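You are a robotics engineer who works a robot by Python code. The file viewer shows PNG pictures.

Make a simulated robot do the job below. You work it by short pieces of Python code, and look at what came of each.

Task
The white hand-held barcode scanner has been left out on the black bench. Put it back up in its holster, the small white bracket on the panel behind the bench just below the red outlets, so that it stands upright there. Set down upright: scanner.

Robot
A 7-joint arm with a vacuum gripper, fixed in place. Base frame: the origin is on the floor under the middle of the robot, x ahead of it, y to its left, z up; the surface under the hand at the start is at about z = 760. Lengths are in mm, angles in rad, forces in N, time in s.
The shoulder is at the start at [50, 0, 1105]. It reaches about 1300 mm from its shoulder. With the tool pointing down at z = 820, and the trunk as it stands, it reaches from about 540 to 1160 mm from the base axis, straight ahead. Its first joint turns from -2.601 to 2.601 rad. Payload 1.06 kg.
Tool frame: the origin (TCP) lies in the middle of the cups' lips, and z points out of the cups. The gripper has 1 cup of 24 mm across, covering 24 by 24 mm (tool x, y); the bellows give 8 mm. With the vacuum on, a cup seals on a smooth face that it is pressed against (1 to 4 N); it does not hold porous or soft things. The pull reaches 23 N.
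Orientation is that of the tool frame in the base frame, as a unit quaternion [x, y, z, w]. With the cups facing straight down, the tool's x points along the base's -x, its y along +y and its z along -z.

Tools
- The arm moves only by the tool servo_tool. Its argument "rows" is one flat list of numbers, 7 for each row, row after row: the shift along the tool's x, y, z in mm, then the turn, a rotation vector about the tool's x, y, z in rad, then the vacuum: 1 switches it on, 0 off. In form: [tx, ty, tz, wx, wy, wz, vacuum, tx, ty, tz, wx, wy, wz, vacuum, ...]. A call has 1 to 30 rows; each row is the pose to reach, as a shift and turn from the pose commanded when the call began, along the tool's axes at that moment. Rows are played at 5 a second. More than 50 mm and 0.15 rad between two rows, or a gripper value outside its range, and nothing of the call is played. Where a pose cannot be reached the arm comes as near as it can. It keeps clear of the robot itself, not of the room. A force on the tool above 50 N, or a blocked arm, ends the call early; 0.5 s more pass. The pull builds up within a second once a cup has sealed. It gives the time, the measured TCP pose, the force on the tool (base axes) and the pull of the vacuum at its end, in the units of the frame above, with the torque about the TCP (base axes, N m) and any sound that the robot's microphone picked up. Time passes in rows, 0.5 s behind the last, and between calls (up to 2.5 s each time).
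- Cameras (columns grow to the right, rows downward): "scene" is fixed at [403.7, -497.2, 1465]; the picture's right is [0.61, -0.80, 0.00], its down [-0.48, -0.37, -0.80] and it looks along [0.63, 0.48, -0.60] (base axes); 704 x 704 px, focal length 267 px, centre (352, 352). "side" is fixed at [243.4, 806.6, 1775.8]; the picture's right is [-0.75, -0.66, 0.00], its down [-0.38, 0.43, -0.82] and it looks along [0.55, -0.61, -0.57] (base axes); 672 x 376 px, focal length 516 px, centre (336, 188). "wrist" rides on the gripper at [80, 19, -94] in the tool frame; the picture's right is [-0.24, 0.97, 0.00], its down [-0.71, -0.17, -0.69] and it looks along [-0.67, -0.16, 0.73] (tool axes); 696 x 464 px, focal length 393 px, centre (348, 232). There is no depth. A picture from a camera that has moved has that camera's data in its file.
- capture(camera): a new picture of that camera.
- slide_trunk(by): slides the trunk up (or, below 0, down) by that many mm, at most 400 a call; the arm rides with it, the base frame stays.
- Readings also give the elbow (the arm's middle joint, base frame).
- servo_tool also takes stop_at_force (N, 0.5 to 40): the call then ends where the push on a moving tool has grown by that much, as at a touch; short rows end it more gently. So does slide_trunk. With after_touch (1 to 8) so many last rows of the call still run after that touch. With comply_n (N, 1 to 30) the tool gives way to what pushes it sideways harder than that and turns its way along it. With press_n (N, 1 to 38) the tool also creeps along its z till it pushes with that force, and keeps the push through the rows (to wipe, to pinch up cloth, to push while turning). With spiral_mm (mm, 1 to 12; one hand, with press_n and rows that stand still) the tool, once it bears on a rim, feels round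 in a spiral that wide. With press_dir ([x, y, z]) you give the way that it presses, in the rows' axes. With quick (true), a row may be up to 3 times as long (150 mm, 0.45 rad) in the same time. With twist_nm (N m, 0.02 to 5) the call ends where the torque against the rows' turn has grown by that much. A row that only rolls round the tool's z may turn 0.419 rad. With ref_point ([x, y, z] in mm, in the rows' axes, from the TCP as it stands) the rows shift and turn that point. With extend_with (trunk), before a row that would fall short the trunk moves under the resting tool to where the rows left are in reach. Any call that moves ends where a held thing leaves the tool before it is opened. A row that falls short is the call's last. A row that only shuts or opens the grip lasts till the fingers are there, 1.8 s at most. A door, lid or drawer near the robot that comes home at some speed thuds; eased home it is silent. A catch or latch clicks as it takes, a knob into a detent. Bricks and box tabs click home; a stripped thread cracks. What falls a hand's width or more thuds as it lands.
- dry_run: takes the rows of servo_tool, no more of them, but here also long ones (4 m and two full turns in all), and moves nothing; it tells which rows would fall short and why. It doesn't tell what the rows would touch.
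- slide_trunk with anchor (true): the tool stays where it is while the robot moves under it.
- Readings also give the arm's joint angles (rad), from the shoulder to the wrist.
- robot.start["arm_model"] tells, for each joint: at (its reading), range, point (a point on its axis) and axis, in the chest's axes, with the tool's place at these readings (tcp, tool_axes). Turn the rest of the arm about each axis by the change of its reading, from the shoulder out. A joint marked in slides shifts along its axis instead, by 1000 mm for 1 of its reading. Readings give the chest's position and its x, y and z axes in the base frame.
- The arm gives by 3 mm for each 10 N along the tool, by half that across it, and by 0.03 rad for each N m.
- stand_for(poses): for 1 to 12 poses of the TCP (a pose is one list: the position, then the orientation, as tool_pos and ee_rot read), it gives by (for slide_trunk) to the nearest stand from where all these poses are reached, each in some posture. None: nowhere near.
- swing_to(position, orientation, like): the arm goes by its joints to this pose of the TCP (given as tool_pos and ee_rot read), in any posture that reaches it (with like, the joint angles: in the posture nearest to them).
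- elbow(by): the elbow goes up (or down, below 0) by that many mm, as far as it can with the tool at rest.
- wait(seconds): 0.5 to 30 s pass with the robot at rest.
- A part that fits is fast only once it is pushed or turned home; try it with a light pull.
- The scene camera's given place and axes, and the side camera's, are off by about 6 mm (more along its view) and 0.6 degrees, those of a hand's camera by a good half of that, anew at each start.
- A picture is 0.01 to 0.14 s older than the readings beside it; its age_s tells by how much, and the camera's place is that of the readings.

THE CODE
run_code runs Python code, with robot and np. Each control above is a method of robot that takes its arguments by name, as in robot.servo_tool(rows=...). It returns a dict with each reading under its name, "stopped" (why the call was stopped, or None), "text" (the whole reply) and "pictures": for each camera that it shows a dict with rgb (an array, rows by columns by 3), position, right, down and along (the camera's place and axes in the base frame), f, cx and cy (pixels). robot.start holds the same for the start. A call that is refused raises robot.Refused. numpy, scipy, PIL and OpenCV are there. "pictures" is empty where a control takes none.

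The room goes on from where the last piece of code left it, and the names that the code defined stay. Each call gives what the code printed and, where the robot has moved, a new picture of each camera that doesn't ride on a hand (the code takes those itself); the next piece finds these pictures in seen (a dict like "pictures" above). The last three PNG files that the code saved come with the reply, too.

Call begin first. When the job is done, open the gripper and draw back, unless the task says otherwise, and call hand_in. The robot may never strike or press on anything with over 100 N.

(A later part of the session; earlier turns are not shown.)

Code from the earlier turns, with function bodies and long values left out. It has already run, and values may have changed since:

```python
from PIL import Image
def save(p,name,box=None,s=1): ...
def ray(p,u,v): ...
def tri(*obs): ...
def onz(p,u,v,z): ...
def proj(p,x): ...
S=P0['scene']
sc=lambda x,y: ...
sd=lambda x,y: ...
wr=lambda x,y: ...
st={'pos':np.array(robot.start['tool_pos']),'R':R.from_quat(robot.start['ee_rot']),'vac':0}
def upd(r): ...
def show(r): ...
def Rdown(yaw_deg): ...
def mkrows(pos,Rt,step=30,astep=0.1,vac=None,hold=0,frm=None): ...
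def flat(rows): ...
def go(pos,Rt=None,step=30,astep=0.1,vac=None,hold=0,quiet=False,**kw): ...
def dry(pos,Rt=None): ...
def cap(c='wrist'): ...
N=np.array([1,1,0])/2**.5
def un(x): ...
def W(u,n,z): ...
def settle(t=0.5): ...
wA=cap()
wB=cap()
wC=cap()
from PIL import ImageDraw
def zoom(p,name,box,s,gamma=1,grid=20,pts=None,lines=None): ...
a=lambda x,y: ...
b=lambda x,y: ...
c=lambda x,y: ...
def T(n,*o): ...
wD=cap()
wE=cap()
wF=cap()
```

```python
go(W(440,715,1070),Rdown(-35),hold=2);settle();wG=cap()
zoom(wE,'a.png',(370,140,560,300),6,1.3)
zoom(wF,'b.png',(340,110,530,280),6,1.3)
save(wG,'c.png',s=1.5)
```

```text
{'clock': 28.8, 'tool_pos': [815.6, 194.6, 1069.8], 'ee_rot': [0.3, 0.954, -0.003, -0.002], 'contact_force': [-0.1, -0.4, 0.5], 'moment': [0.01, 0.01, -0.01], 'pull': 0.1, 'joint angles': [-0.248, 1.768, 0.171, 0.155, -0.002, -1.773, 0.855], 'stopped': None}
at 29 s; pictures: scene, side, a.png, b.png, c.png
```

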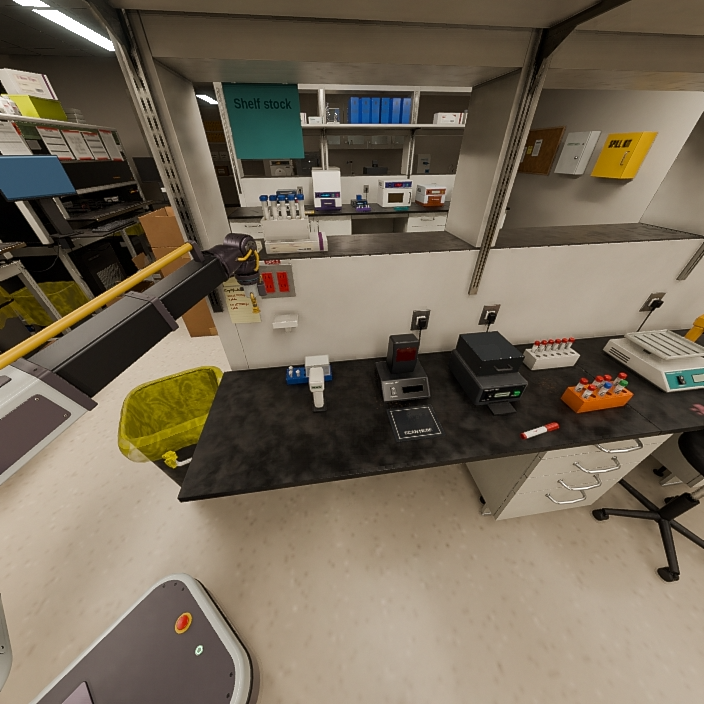

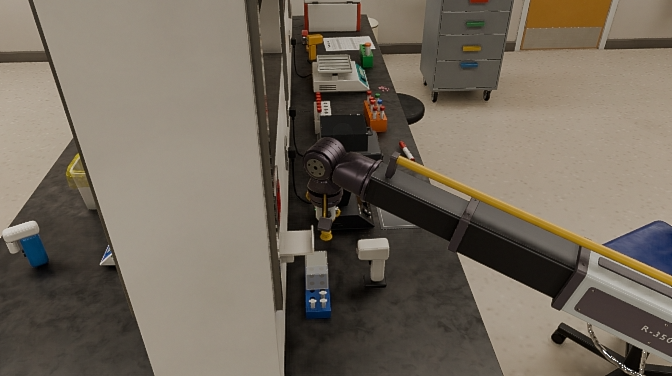

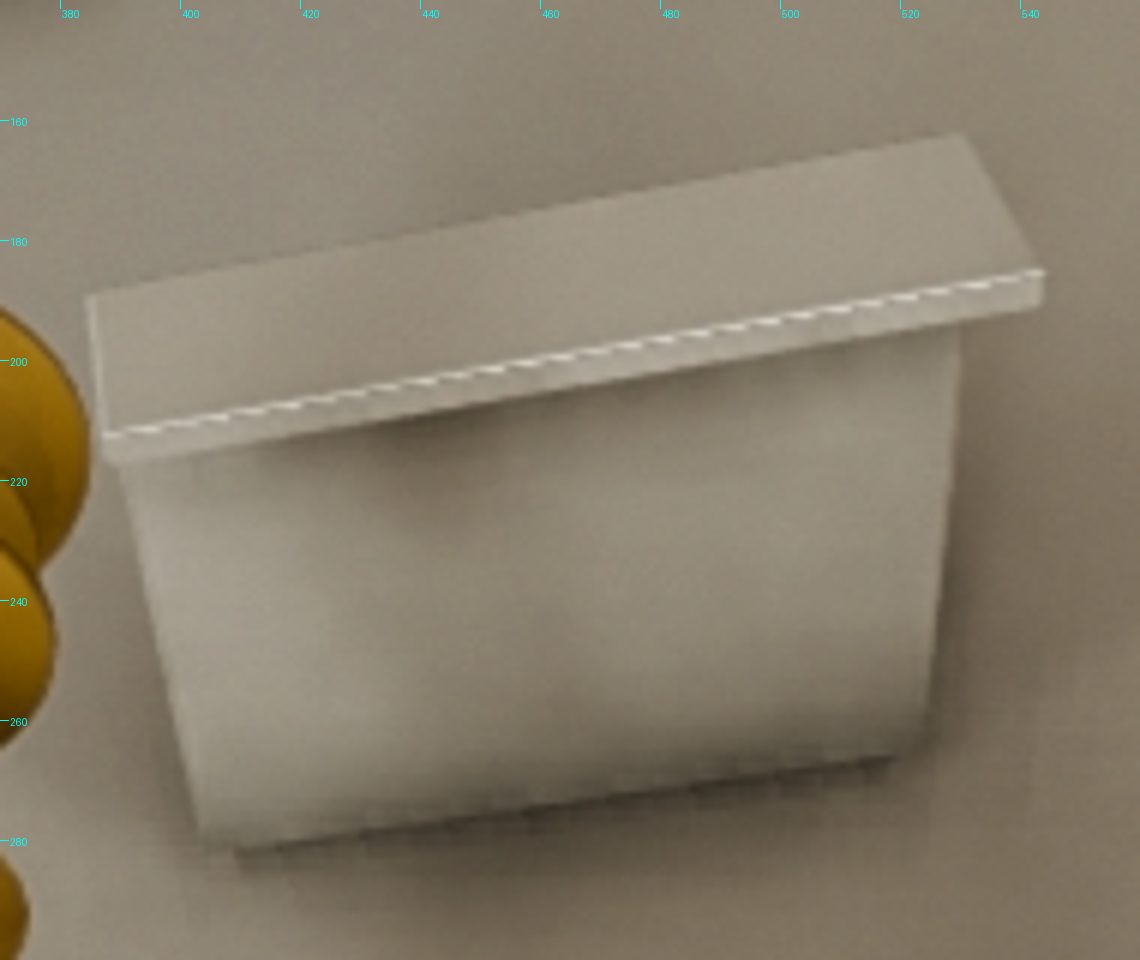

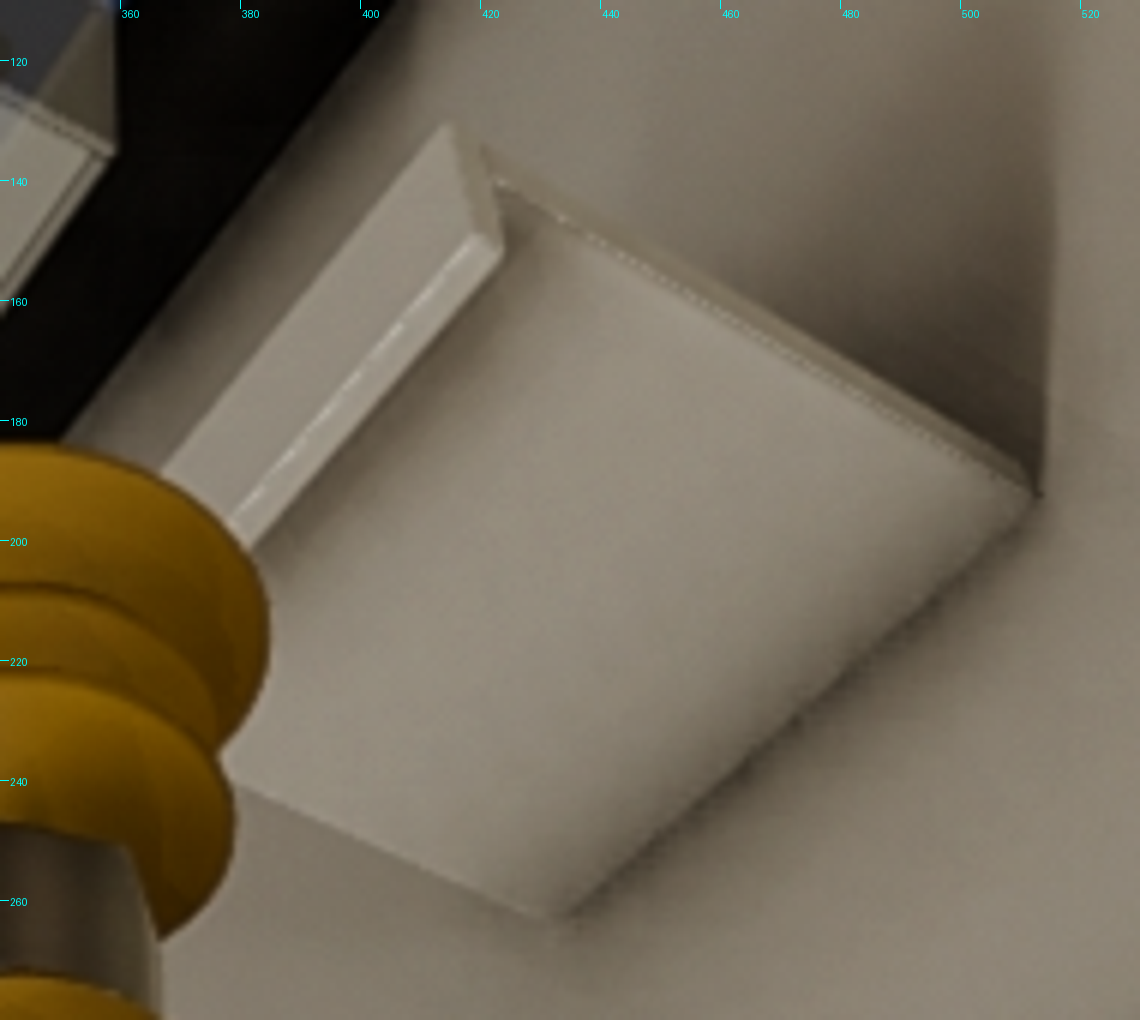

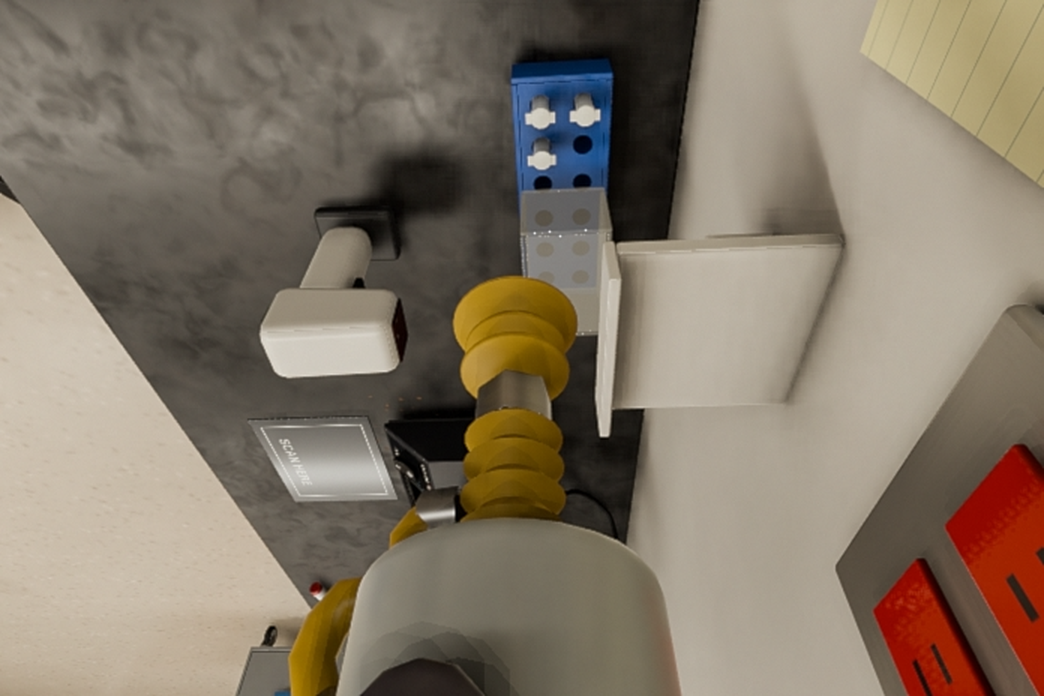

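```python
e=lambda x,y:(wE,370+x/6,140+y/6)
f=lambda x,y:(wF,340+x/6,110+y/6)
g=lambda x,y:(wG,x/1.5,y/1.5)
E=lambda x,y:(wE,x/1.5,y/1.5)
F=lambda x,y:(wF,x/1.5,y/1.5)
Dd=lambda x,y:(wD,x/1.5,y/1.5)
T('lip top left outer',e(1044,271),f(475,233),g(609,276))
T('lip top left inner',e(1042,303),f(503,251),g(621,276))
T('lip bot left outer',e(962,132),f(447,122),g(603,242))
T('lip top right outer',e(104,437),g(599,436))
T('lip top right inner',e(108,464),g(609,436))
T('lip bot right outer',e(86,296),Dd(104,613))
T('shelf back left',e(922,755),f(1035,495),g(843,243))
T('shelf back right',e(205,852),f(550,922),g(787,403))
T('plate bot left',E(952,531),F(914,357),g(1010,306))
T('plate bot right',F(663,523),g(836,568))
T('red bot left',E(931,596),F(888,441),g(1018,444))
T('red1 bot right',E(826,605),F(803,492),g(946,525))
T('red2 bot left',E(774,610),F(765,514),g(919,559))
T('red2 bot right',E(680,618),F(700,551),g(874,609))
T('paper corner',E(901,339),F(853,161),g(861,53))
print('wall/bench',[un(onz(*q,760)) for q in (E(0,297),E(1010,85),g(700,0),g(630,540),F(735,0))])
for z in (902,905):
  print(z,[un(onz(*q,z)) for q in (Dd(400,305),Dd(565,274),Dd(360,222),Dd(540,178))])
for z in (769,):
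  print(z,[un(onz(*q,z)) for q in (Dd(431,80),Dd(541,42),Dd(559,125))])
def onn(p,u,v,n):
    o,d=ray(p,u,v);return un(o+d*(n-o@N)/(d@N))
print('ledge',onn(*sc(100,55),818),onn(*sc(700,25),818), 'plate top',onn(*sc(125,77),814),onn(*sc(308,72),814))
zoom(seen['scene'],'a.png',(200,170,360,340),6,1)
zoom(seen['side'],'b.png',(230,60,400,280),5,0.8)
```

```text
lip top left outer [ 473.8  739.8 1009.3] [1.1, 0.9, 1.2]
lip top left inner [ 473.8  743.3 1009.5] [1.0, 1.1, 1.1]
lip bot left outer [473.9 739.6 988.8] [0.8, 0.8, 0.9]
lip top right outer [ 555.   739.4 1009.8] [1.0, 1.0]
lip top right inner [ 555.3  743.4 1009.4] [0.7, 0.7]
lip bot right outer [557.1 742.1 990.2] [2.6, 2.6]
shelf back left [474.3 819.  995.4] [1.8, 1.1, 1.0]
shelf back right [555.7 820.2 994.1] [1.0, 1.4, 0.7]
plate bot left [ 441.7  815.2 1067.8] [0.9, 0.5, 0.6]
plate bot right [ 558.6  815.2 1066.3] [0.1, 0.1]
red bot left [ 459.5  812.5 1089.7] [1.0, 0.9, 0.6]
red1 bot right [ 491.3  812.3 1089.5] [1.0, 0.5, 0.7]
red2 bot left [ 507.8  812.5 1089.5] [1.1, 0.7, 0.4]
red2 bot right [ 538.9  811.8 1089.3] [1.2, 0.8, 0.6]
paper corner [419.2 813.6 977.4] [0.4, 0.6, 0.2]
wall/bench [array([1074.3,  810.7,  760. ]), array([255.1, 818.5, 760. ]), array([454.7, 818.4, 760. ]), array([1100.8,  819.9,  760. ]), array([408.7, 816.3, 760. ])]
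902 [array([592.9, 619.9, 902. ]), array([586.1, 554. , 902. ]), array([631.4, 616.1, 902. ]), array([626.7, 551.2, 902. ])]
905 [array([595. , 618.4, 905. ]), array([588.3, 553.7, 905. ]), array([632.7, 614.6, 905. ]), array([628.2, 550.8, 905. ])]
769 [array([630.3, 604.6, 769. ]), array([629.2, 545.7, 769. ]), array([586.5, 549. , 769. ])]
ledge [ 430.4  818.  1182.9] [ 817.   818.  1185.5] plate top [ 443.5  814.  1169.6] [ 558.4  814.  1167.5]
at 29 s; pictures: a.png, b.png
```

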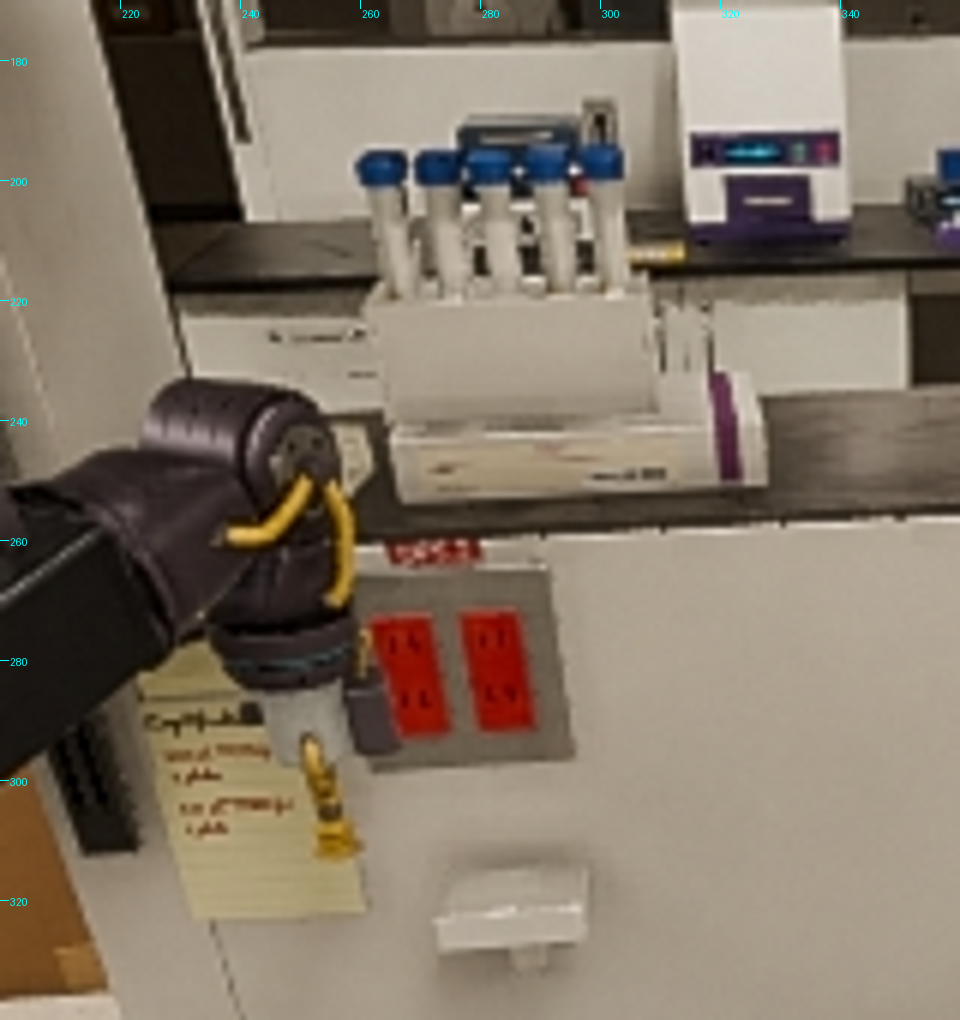

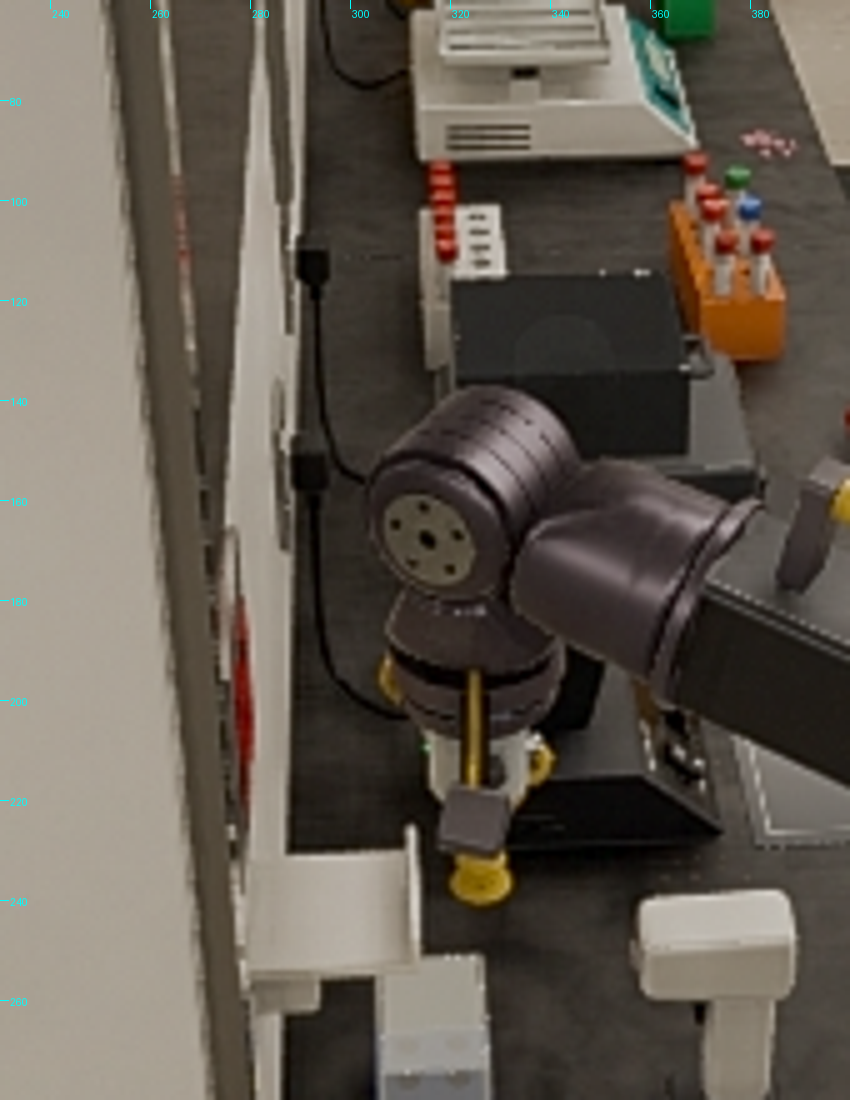

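```python
print('box on ledge',un(onz(seen['scene'],267.5,253.7,1184)),un(onz(seen['scene'],327.5,251,1184)))
go(W(520,620,1070),Rdown(20),quiet=True)
go(W(605,580,980),Rdown(57),quiet=True,hold=1)
go(W(605,580,918),Rdown(57),step=10,hold=2,stop_at_force=3);r=settle();print(un(st['pos']),st['R'].as_quat())
wH=cap()
zoom(wH,'a.png',(220,0,480,330),3,1.2,pts=[st['pos'],W(605,580,903),W(605,550,903),W(605,620,903)])
save(cap('side'),'b.png',(330,190,420,300),8)
```

```text
box on ledge [ 477.4  882.8 1184. ] [ 680.2  885.7 1184. ]
{'clock': 36.8, 'tool_pos': [837.1, -16.9, 919.0], 'ee_rot': [-0.477, 0.879, 0.0, -0.001], 'contact_force': [-0.3, 0.1, -0.7], 'moment': [-0.02, 0.04, 0.0], 'pull': 0.0, 'joint angles': [0.021, 1.581, 0.162, 0.147, -0.002, -1.581, -1.014], 'stopped': None}
[603.9 580.  919.1] [-0.47695922  0.87892486  0.         -0.00099991]
at 37 s; pictures: scene, side, a.png, b.png
```

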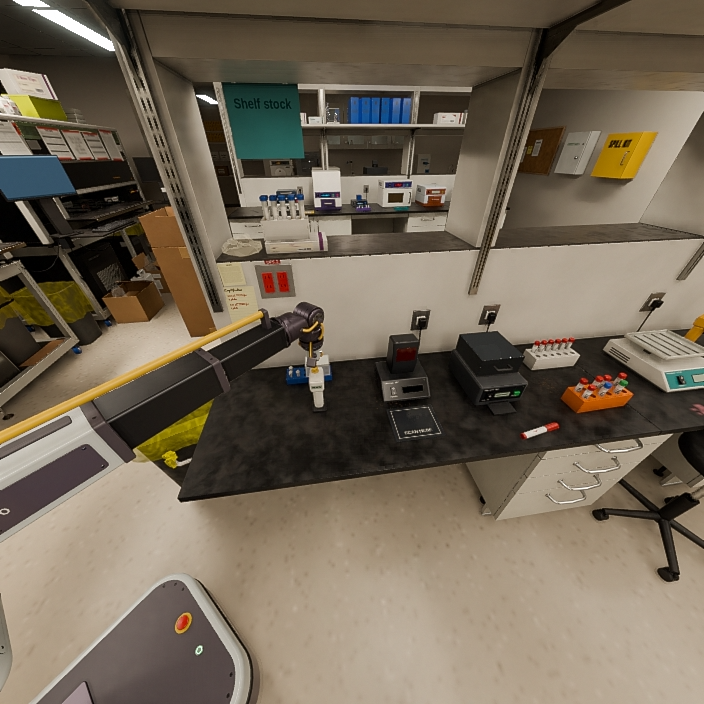

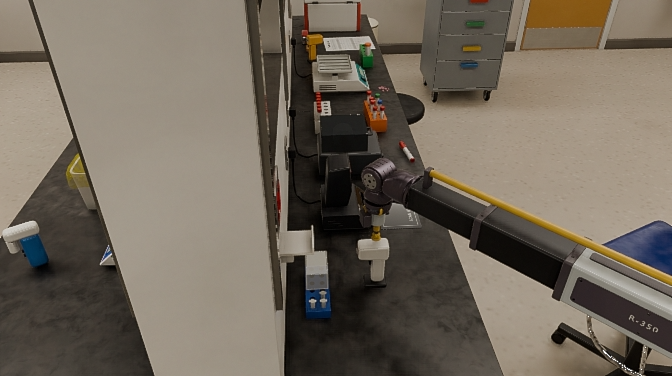

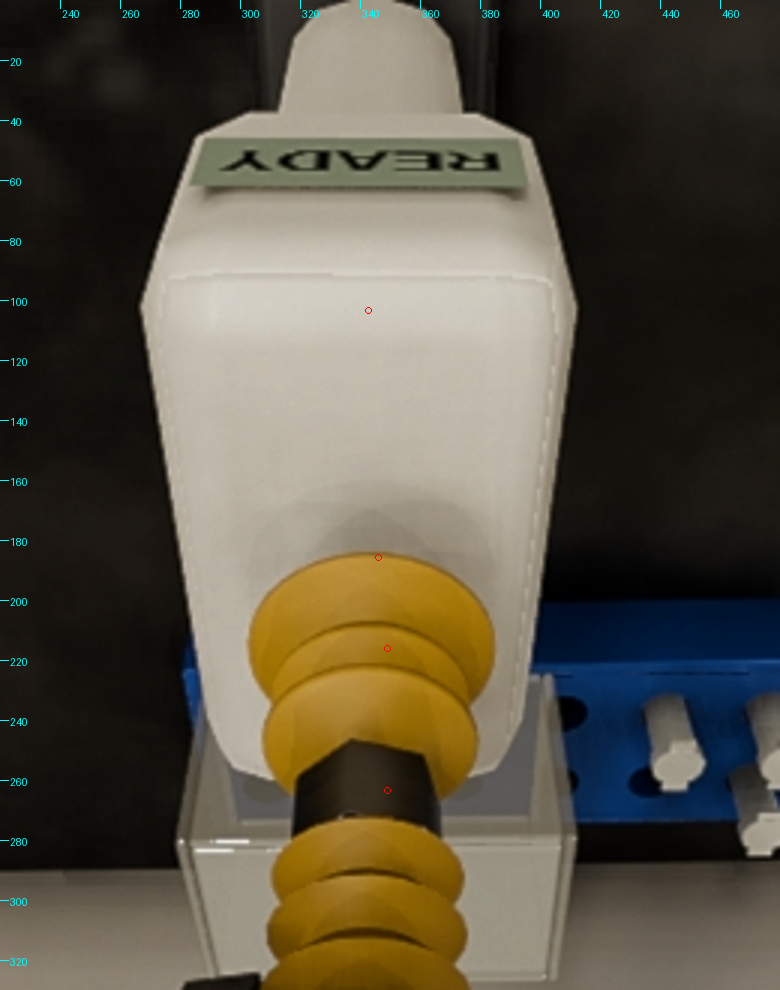

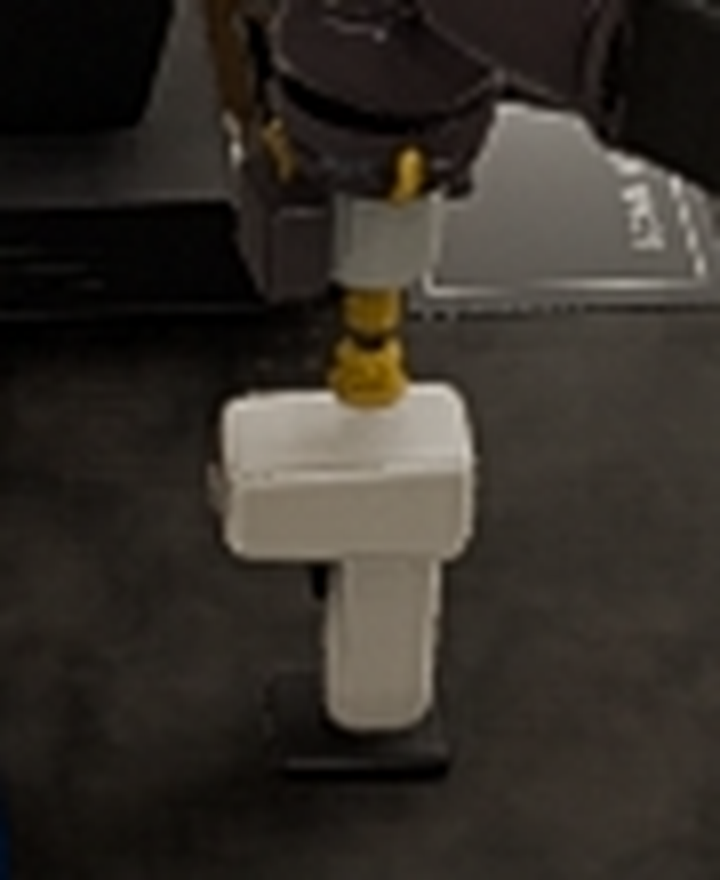

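```python
for n in (780,820,900,1000,1100):
    print(n,'sign',onn(S,237,159,n),onn(S,303,158,n),onn(S,222,84,n),onn(S,297,84,n))
print('block',onn(S,260,295.8,722),onn(S,266.7,294.5,722),onn(S,264,282.5,722),'cup',onn(S,256.2,312,715))
print('upper shelf / side', onn(S,155,60,819),onn(S,520,68,819),onn(S,203,84,1100),onn(S,470,85,1100))
zoom(seen['scene'],'a.png',(130,0,400,260),4,0.7)
zoom(seen['side'],'b.png',(200,0,420,260),4,0.7)
```

```text
780 sign [ 464.3  780.  1445.8] [ 626.1  780.  1447.3] [ 466.   780.  1578.1] [ 627.6  780.  1581.1]
820 sign [ 456.1  820.  1444.9] [ 625.6  820.  1446.5] [ 457.9  820.  1583.5] [ 627.1  820.  1586.6]
900 sign [ 439.7  900.  1443.1] [ 624.6  900.  1444.8] [ 441.8  900.  1594.1] [ 626.2  900.  1597.6]
1000 sign [ 419.3 1000.  1440.8] [ 623.3 1000.  1442.7] [ 421.6 1000.  1607.5] [ 625.1 1000.  1611.3]
1100 sign [ 398.9 1100.  1438.5] [ 622.  1100.  1440.6] [ 401.4 1100.  1620.9] [ 624. 1100. 1625.]
block [ 458.6  722.  1106.6] [ 479.3  722.  1109.6] [ 478.7  722.  1148.3] cup [ 437.6  715.  1055.9]
upper shelf / side [ 329.9  819.  1617.7] [1175.7  819.  1624.8] [ 346.8 1100.  1619.9] [1186.3 1100.  1633.1]
at 37 s; pictures: a.png, b.png
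```

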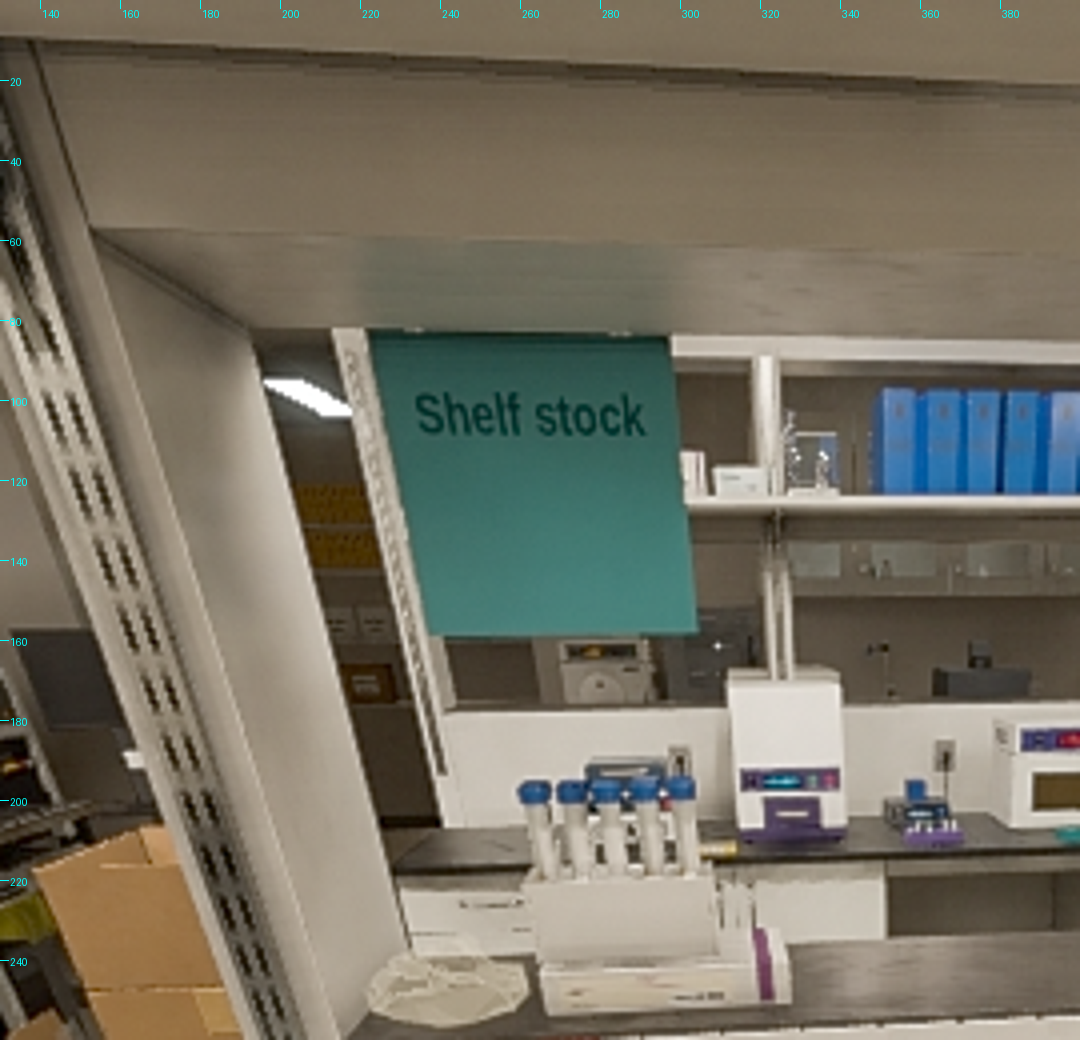

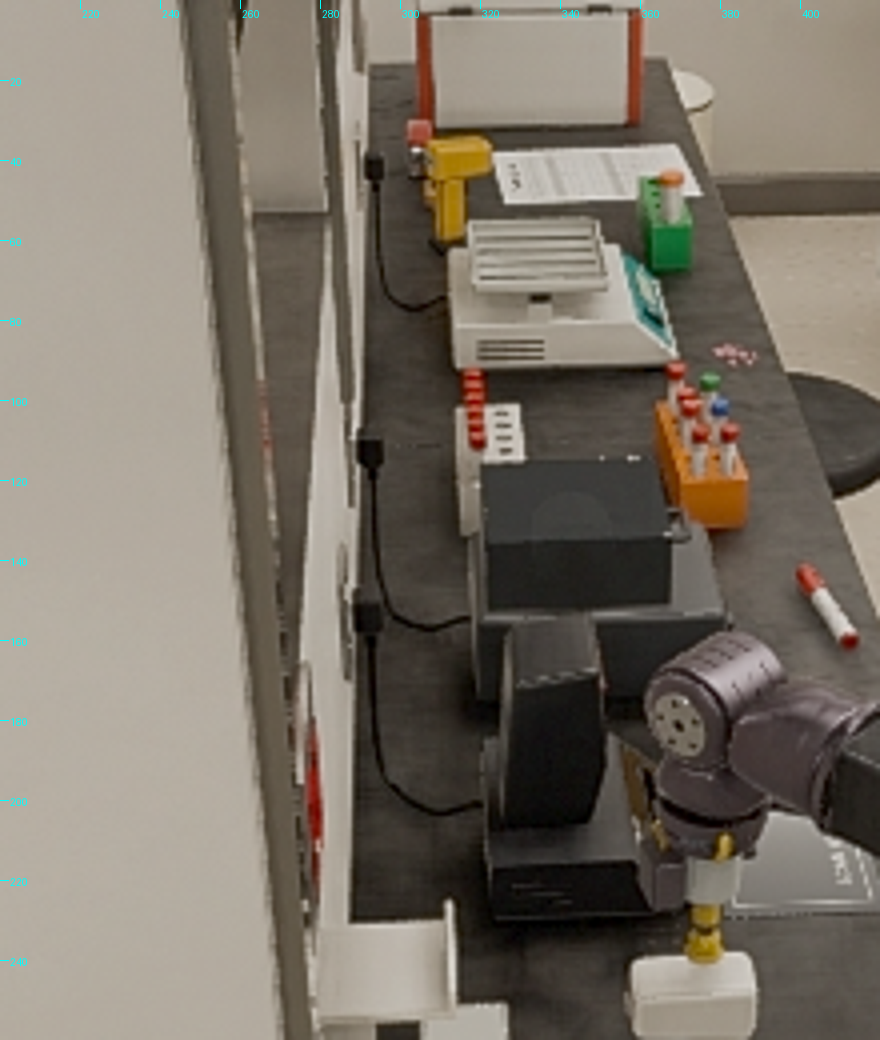

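```python
go(W(605.3,580,912),Rdown(57),step=4,hold=2,quiet=True);r=settle(1);print(un(st['pos']),r['contact_force'])
r=go(W(605.3,580,896),Rdown(57),step=1.5,stop_at_force=2.5);print(un(st['pos']))
r=settle(0.5);print(un(st['pos']),r['contact_force'],r['moment'])
wI=cap();zoom(wI,'a.png',(220,0,480,330),3,1.2)
```

```text
[605.9 579.9 911.8] [0.3, -0.1, -0.6]
{'clock': 42.2, 'tool_pos': [839.6, -16.4, 900.1], 'ee_rot': [-0.477, 0.879, 0.0, -0.001], 'contact_force': [1.0, 0.3, 2.2], 'moment': [-0.01, 0.02, -0.01], 'pull': 0.1, 'joint angles': [0.023, 1.557, 0.162, 0.147, -0.002, -1.557, -1.016], 'stopped': "stopped in row 11: the force on the tool changed by as much as was asked; the commanded pose now lies on the row's line, as far along as the tool got"}
[605.3 582.1 900.1]
[605.4 582.  900.1] [0.9, 0.4, 1.7] [0.0, 0.0, -0.03]
at 43 s; pictures: scene, side, a.png
```

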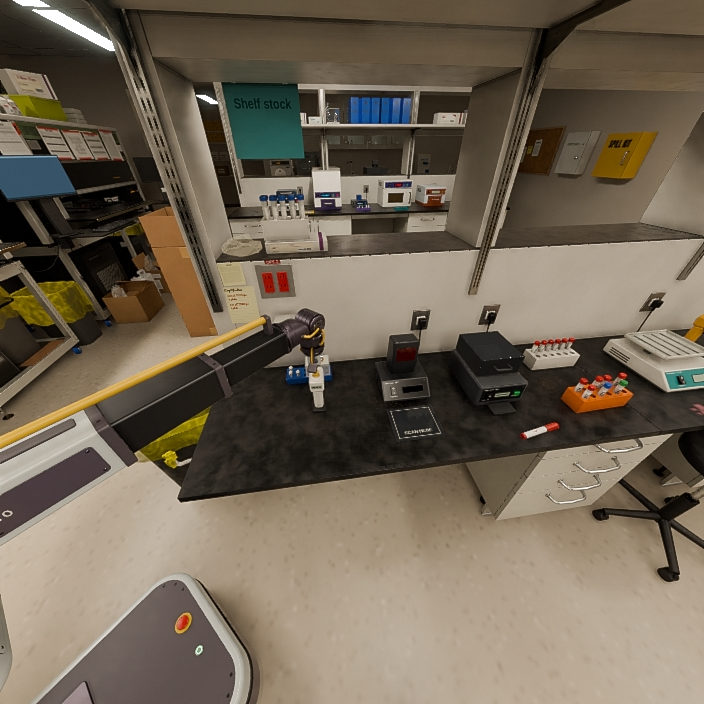

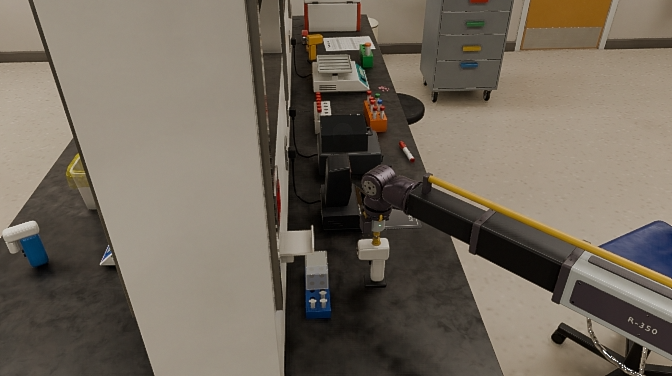

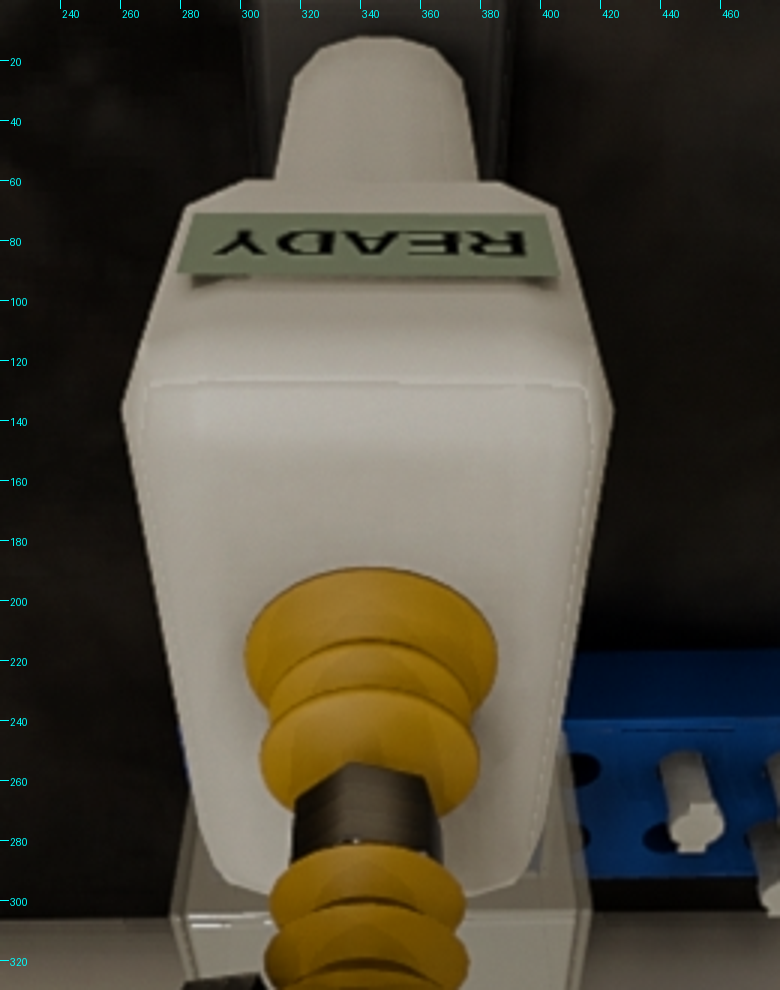

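```python
r=robot.servo_tool(rows=flat([[0,0,0,0,0,0,1]]*6));st['vac']=1;upd(r);show(r)
pick=st['pos'].copy();print(un(pick))
if r['pull']>10:
    r=robot.servo_tool(rows=flat([[0,0,-z,0,0,0,1] for z in (1,3,6,10,15,20,25,25,25)]));upd(r);show(r)
    r=settle(1);show(r)
wJ=cap();zoom(wJ,'a.png',(220,0,480,330),3,1.0)
save(cap('side'),'b.png',(330,190,420,300),8)
```

```text
{'clock': 44.2, 'tool_pos': [839.8, -16.1, 900.0], 'ee_rot': [-0.476, 0.879, 0.002, 0.0], 'contact_force': [0.1, 0.6, 1.1], 'moment': [-0.02, 0.02, 0.01], 'pull': 22.8, 'joint angles': [0.023, 1.555, 0.162, 0.148, 0.003, -1.559, -1.018], 'stopped': None}
[605.2 582.4 900. ]
{'clock': 46.1, 'tool_pos': [838.2, -16.5, 923.3], 'ee_rot': [-0.476, 0.879, 0.002, 0.001], 'contact_force': [0.3, 0.4, -2.6], 'moment': [-0.03, -0.01, -0.03], 'pull': 22.5, 'joint angles': [0.024, 1.587, 0.162, 0.147, 0.003, -1.587, -1.018], 'stopped': None}
{'clock': 47.1, 'tool_pos': [838.2, -16.5, 923.3], 'ee_rot': [-0.476, 0.879, 0.002, 0.001], 'contact_force': [0.9, 0.6, -2.0], 'moment': [-0.04, 0.01, -0.03], 'pull': 22.9, 'joint angles': [0.024, 1.587, 0.162, 0.147, 0.003, -1.587, -1.018], 'stopped': None}
at 47 s; pictures: scene, side, a.png, b.png
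```

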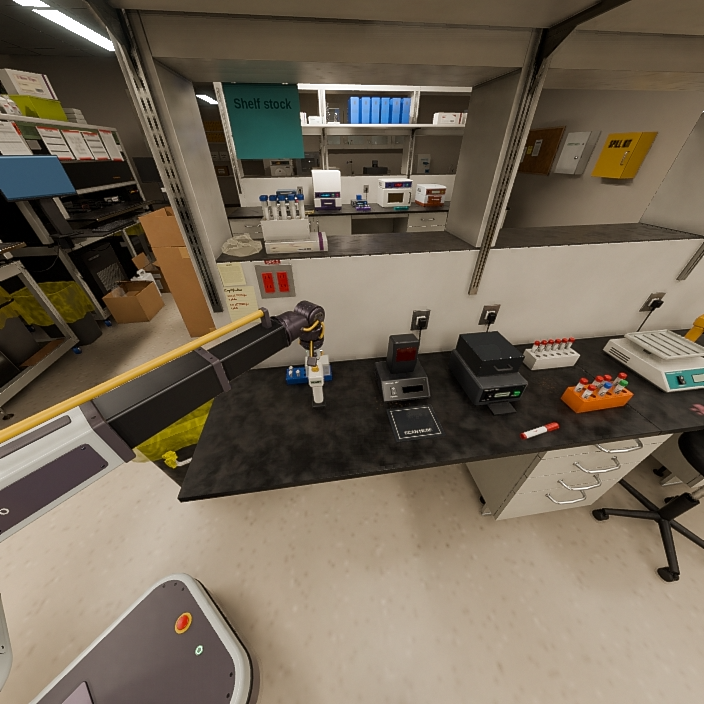

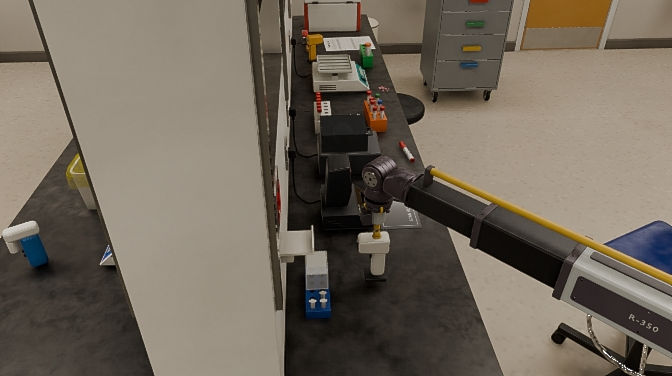

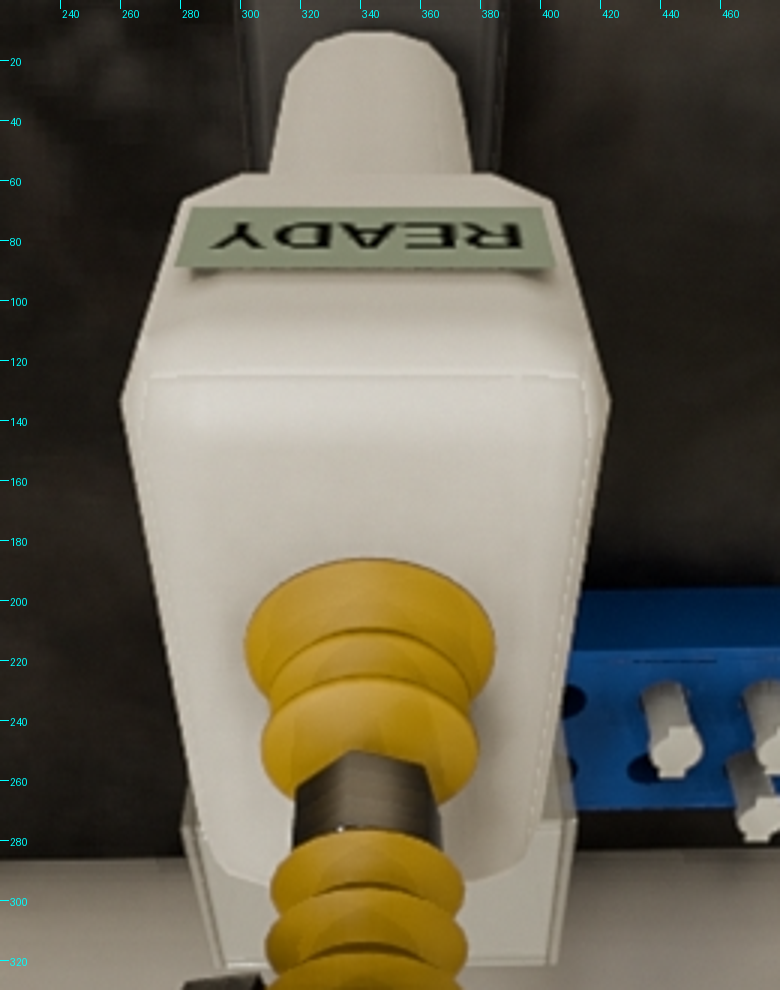

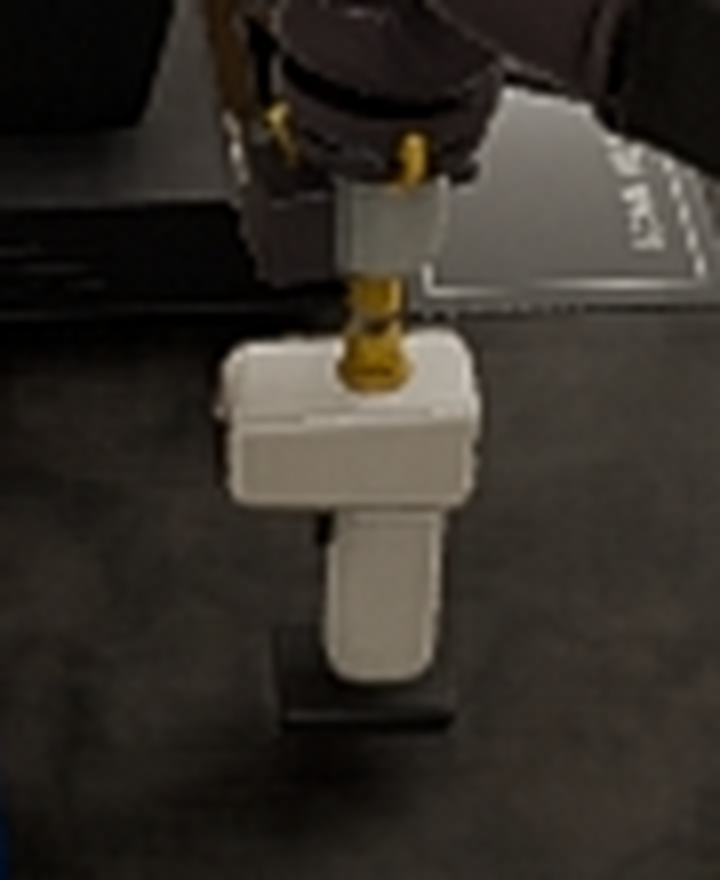

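```python
go(W(605,581,1050),Rdown(57),step=15,quiet=True)
go(W(560,600,1175),Rdown(-31.2),step=12,astep=0.07,hold=1)
go(W(520.5,700,1175),Rdown(-31.2),step=10,hold=2);r=settle(1);show(r);print(un(st['pos']))
wK=cap();save(wK,'a.png',s=1.5)
save(cap('side'),'b.png',(250,120,380,280),6)
save(cap('scene'),'c.png',(230,200,340,340),7)
```

```text
{'clock': 54.1, 'tool_pos': [820.3, 29.0, 1173.8], 'ee_rot': [0.265, 0.964, -0.002, 0.0], 'contact_force': [-0.9, 0.1, -1.9], 'moment': [-0.01, 0.04, -0.01], 'pull': 23.3, 'joint angles': [-0.038, 1.897, 0.175, 0.161, 0.0, -1.899, 0.574], 'stopped': None}
{'clock': 56.7, 'tool_pos': [863.7, 127.5, 1174.5], 'ee_rot': [0.27, 0.963, -0.001, 0.001], 'contact_force': [-0.7, 0.3, -1.6], 'moment': [0.01, 0.0, -0.01], 'pull': 23.1, 'joint angles': [-0.155, 1.881, 0.197, 0.185, -0.002, -1.878, 0.702], 'stopped': None}
{'clock': 57.7, 'tool_pos': [863.5, 127.4, 1174.6], 'ee_rot': [0.27, 0.963, -0.001, 0.001], 'contact_force': [0.4, -1.0, -2.3], 'moment': [0.04, 0.04, 0.01], 'pull': 22.7, 'joint angles': [-0.155, 1.881, 0.197, 0.185, -0.002, -1.878, 0.702], 'stopped': None}
[ 520.5  700.7 1174.6]
at 58 s; pictures: scene, side, a.png, b.png, c.png
```

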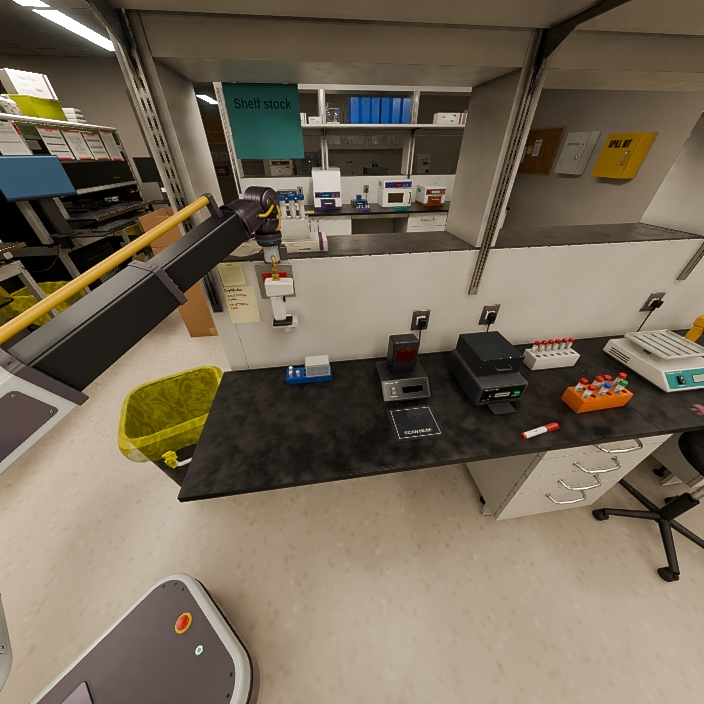

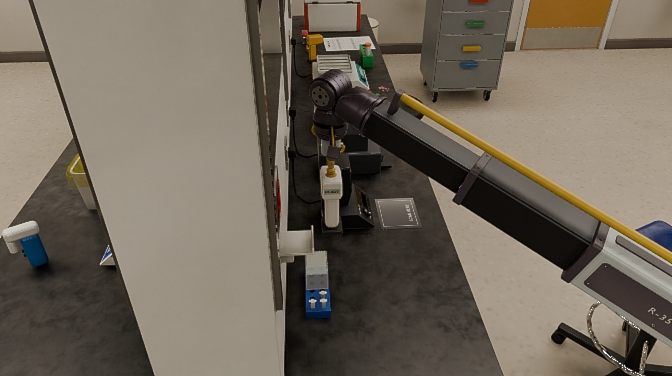

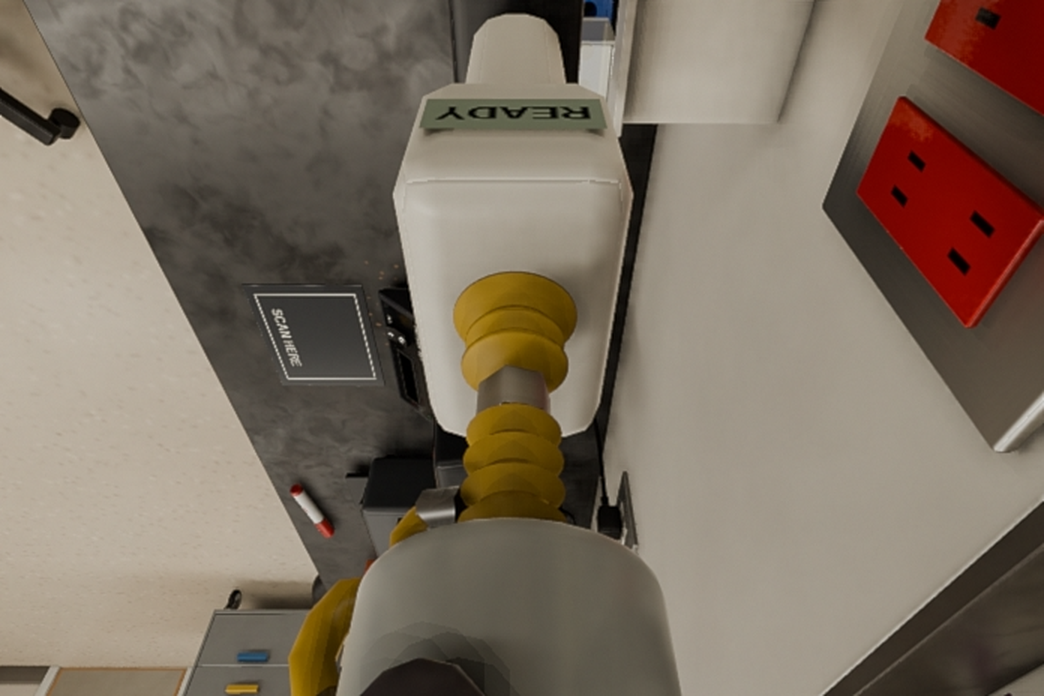

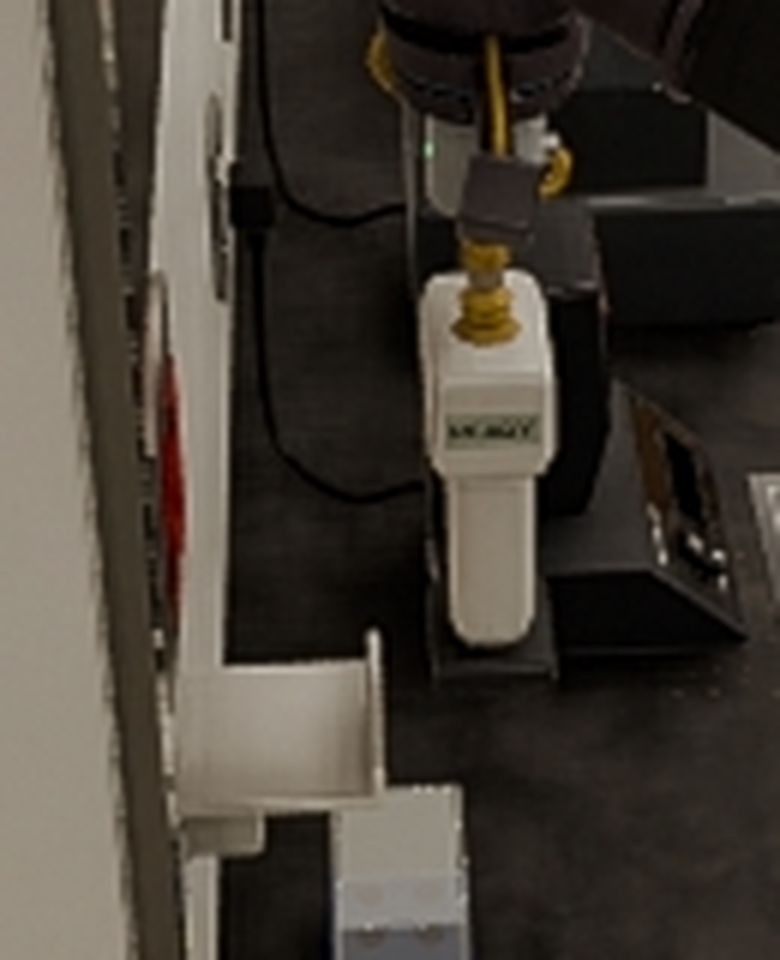

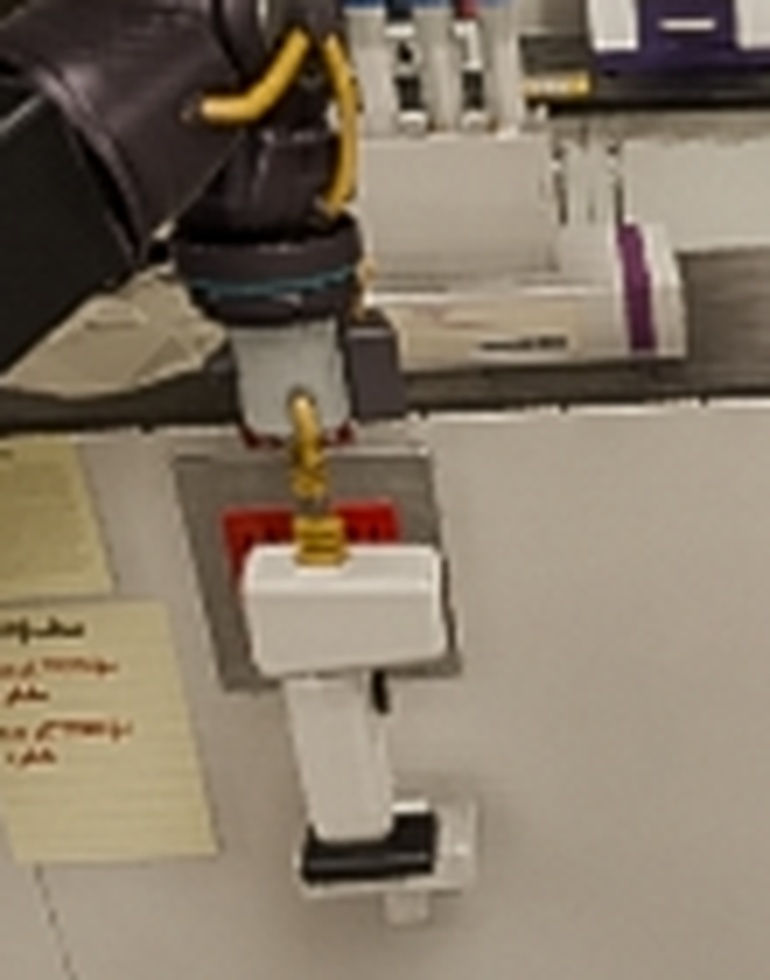

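```python
r=go(W(520.5,776,1174),Rdown(-31.2),step=5,hold=2,stop_at_force=3);r=settle(1);show(r);print(un(st['pos']))
wL=cap();save(wL,'a.png',s=1.5)
save(cap('side'),'b.png',(250,120,380,280),6)
save(cap('scene'),'c.png',(230,200,340,340),7)
```

```text
{'clock': 61.6, 'tool_pos': [915.9, 179.9, 1175.0], 'ee_rot': [0.27, 0.963, -0.001, 0.001], 'contact_force': [-0.9, 1.2, -2.5], 'moment': [0.01, 0.03, 0.02], 'pull': 22.0, 'joint angles': [-0.206, 1.861, 0.227, 0.215, -0.002, -1.857, 0.752], 'stopped': None}
{'clock': 62.6, 'tool_pos': [915.7, 179.8, 1175.1], 'ee_rot': [0.27, 0.963, -0.001, 0.001], 'contact_force': [0.0, 0.5, -3.0], 'moment': [0.01, 0.05, 0.02], 'pull': 22.6, 'joint angles': [-0.206, 1.861, 0.227, 0.215, -0.002, -1.857, 0.752], 'stopped': None}
[ 520.4  774.6 1175.1]
at 63 s; pictures: scene, side, a.png, b.png, c.png
```

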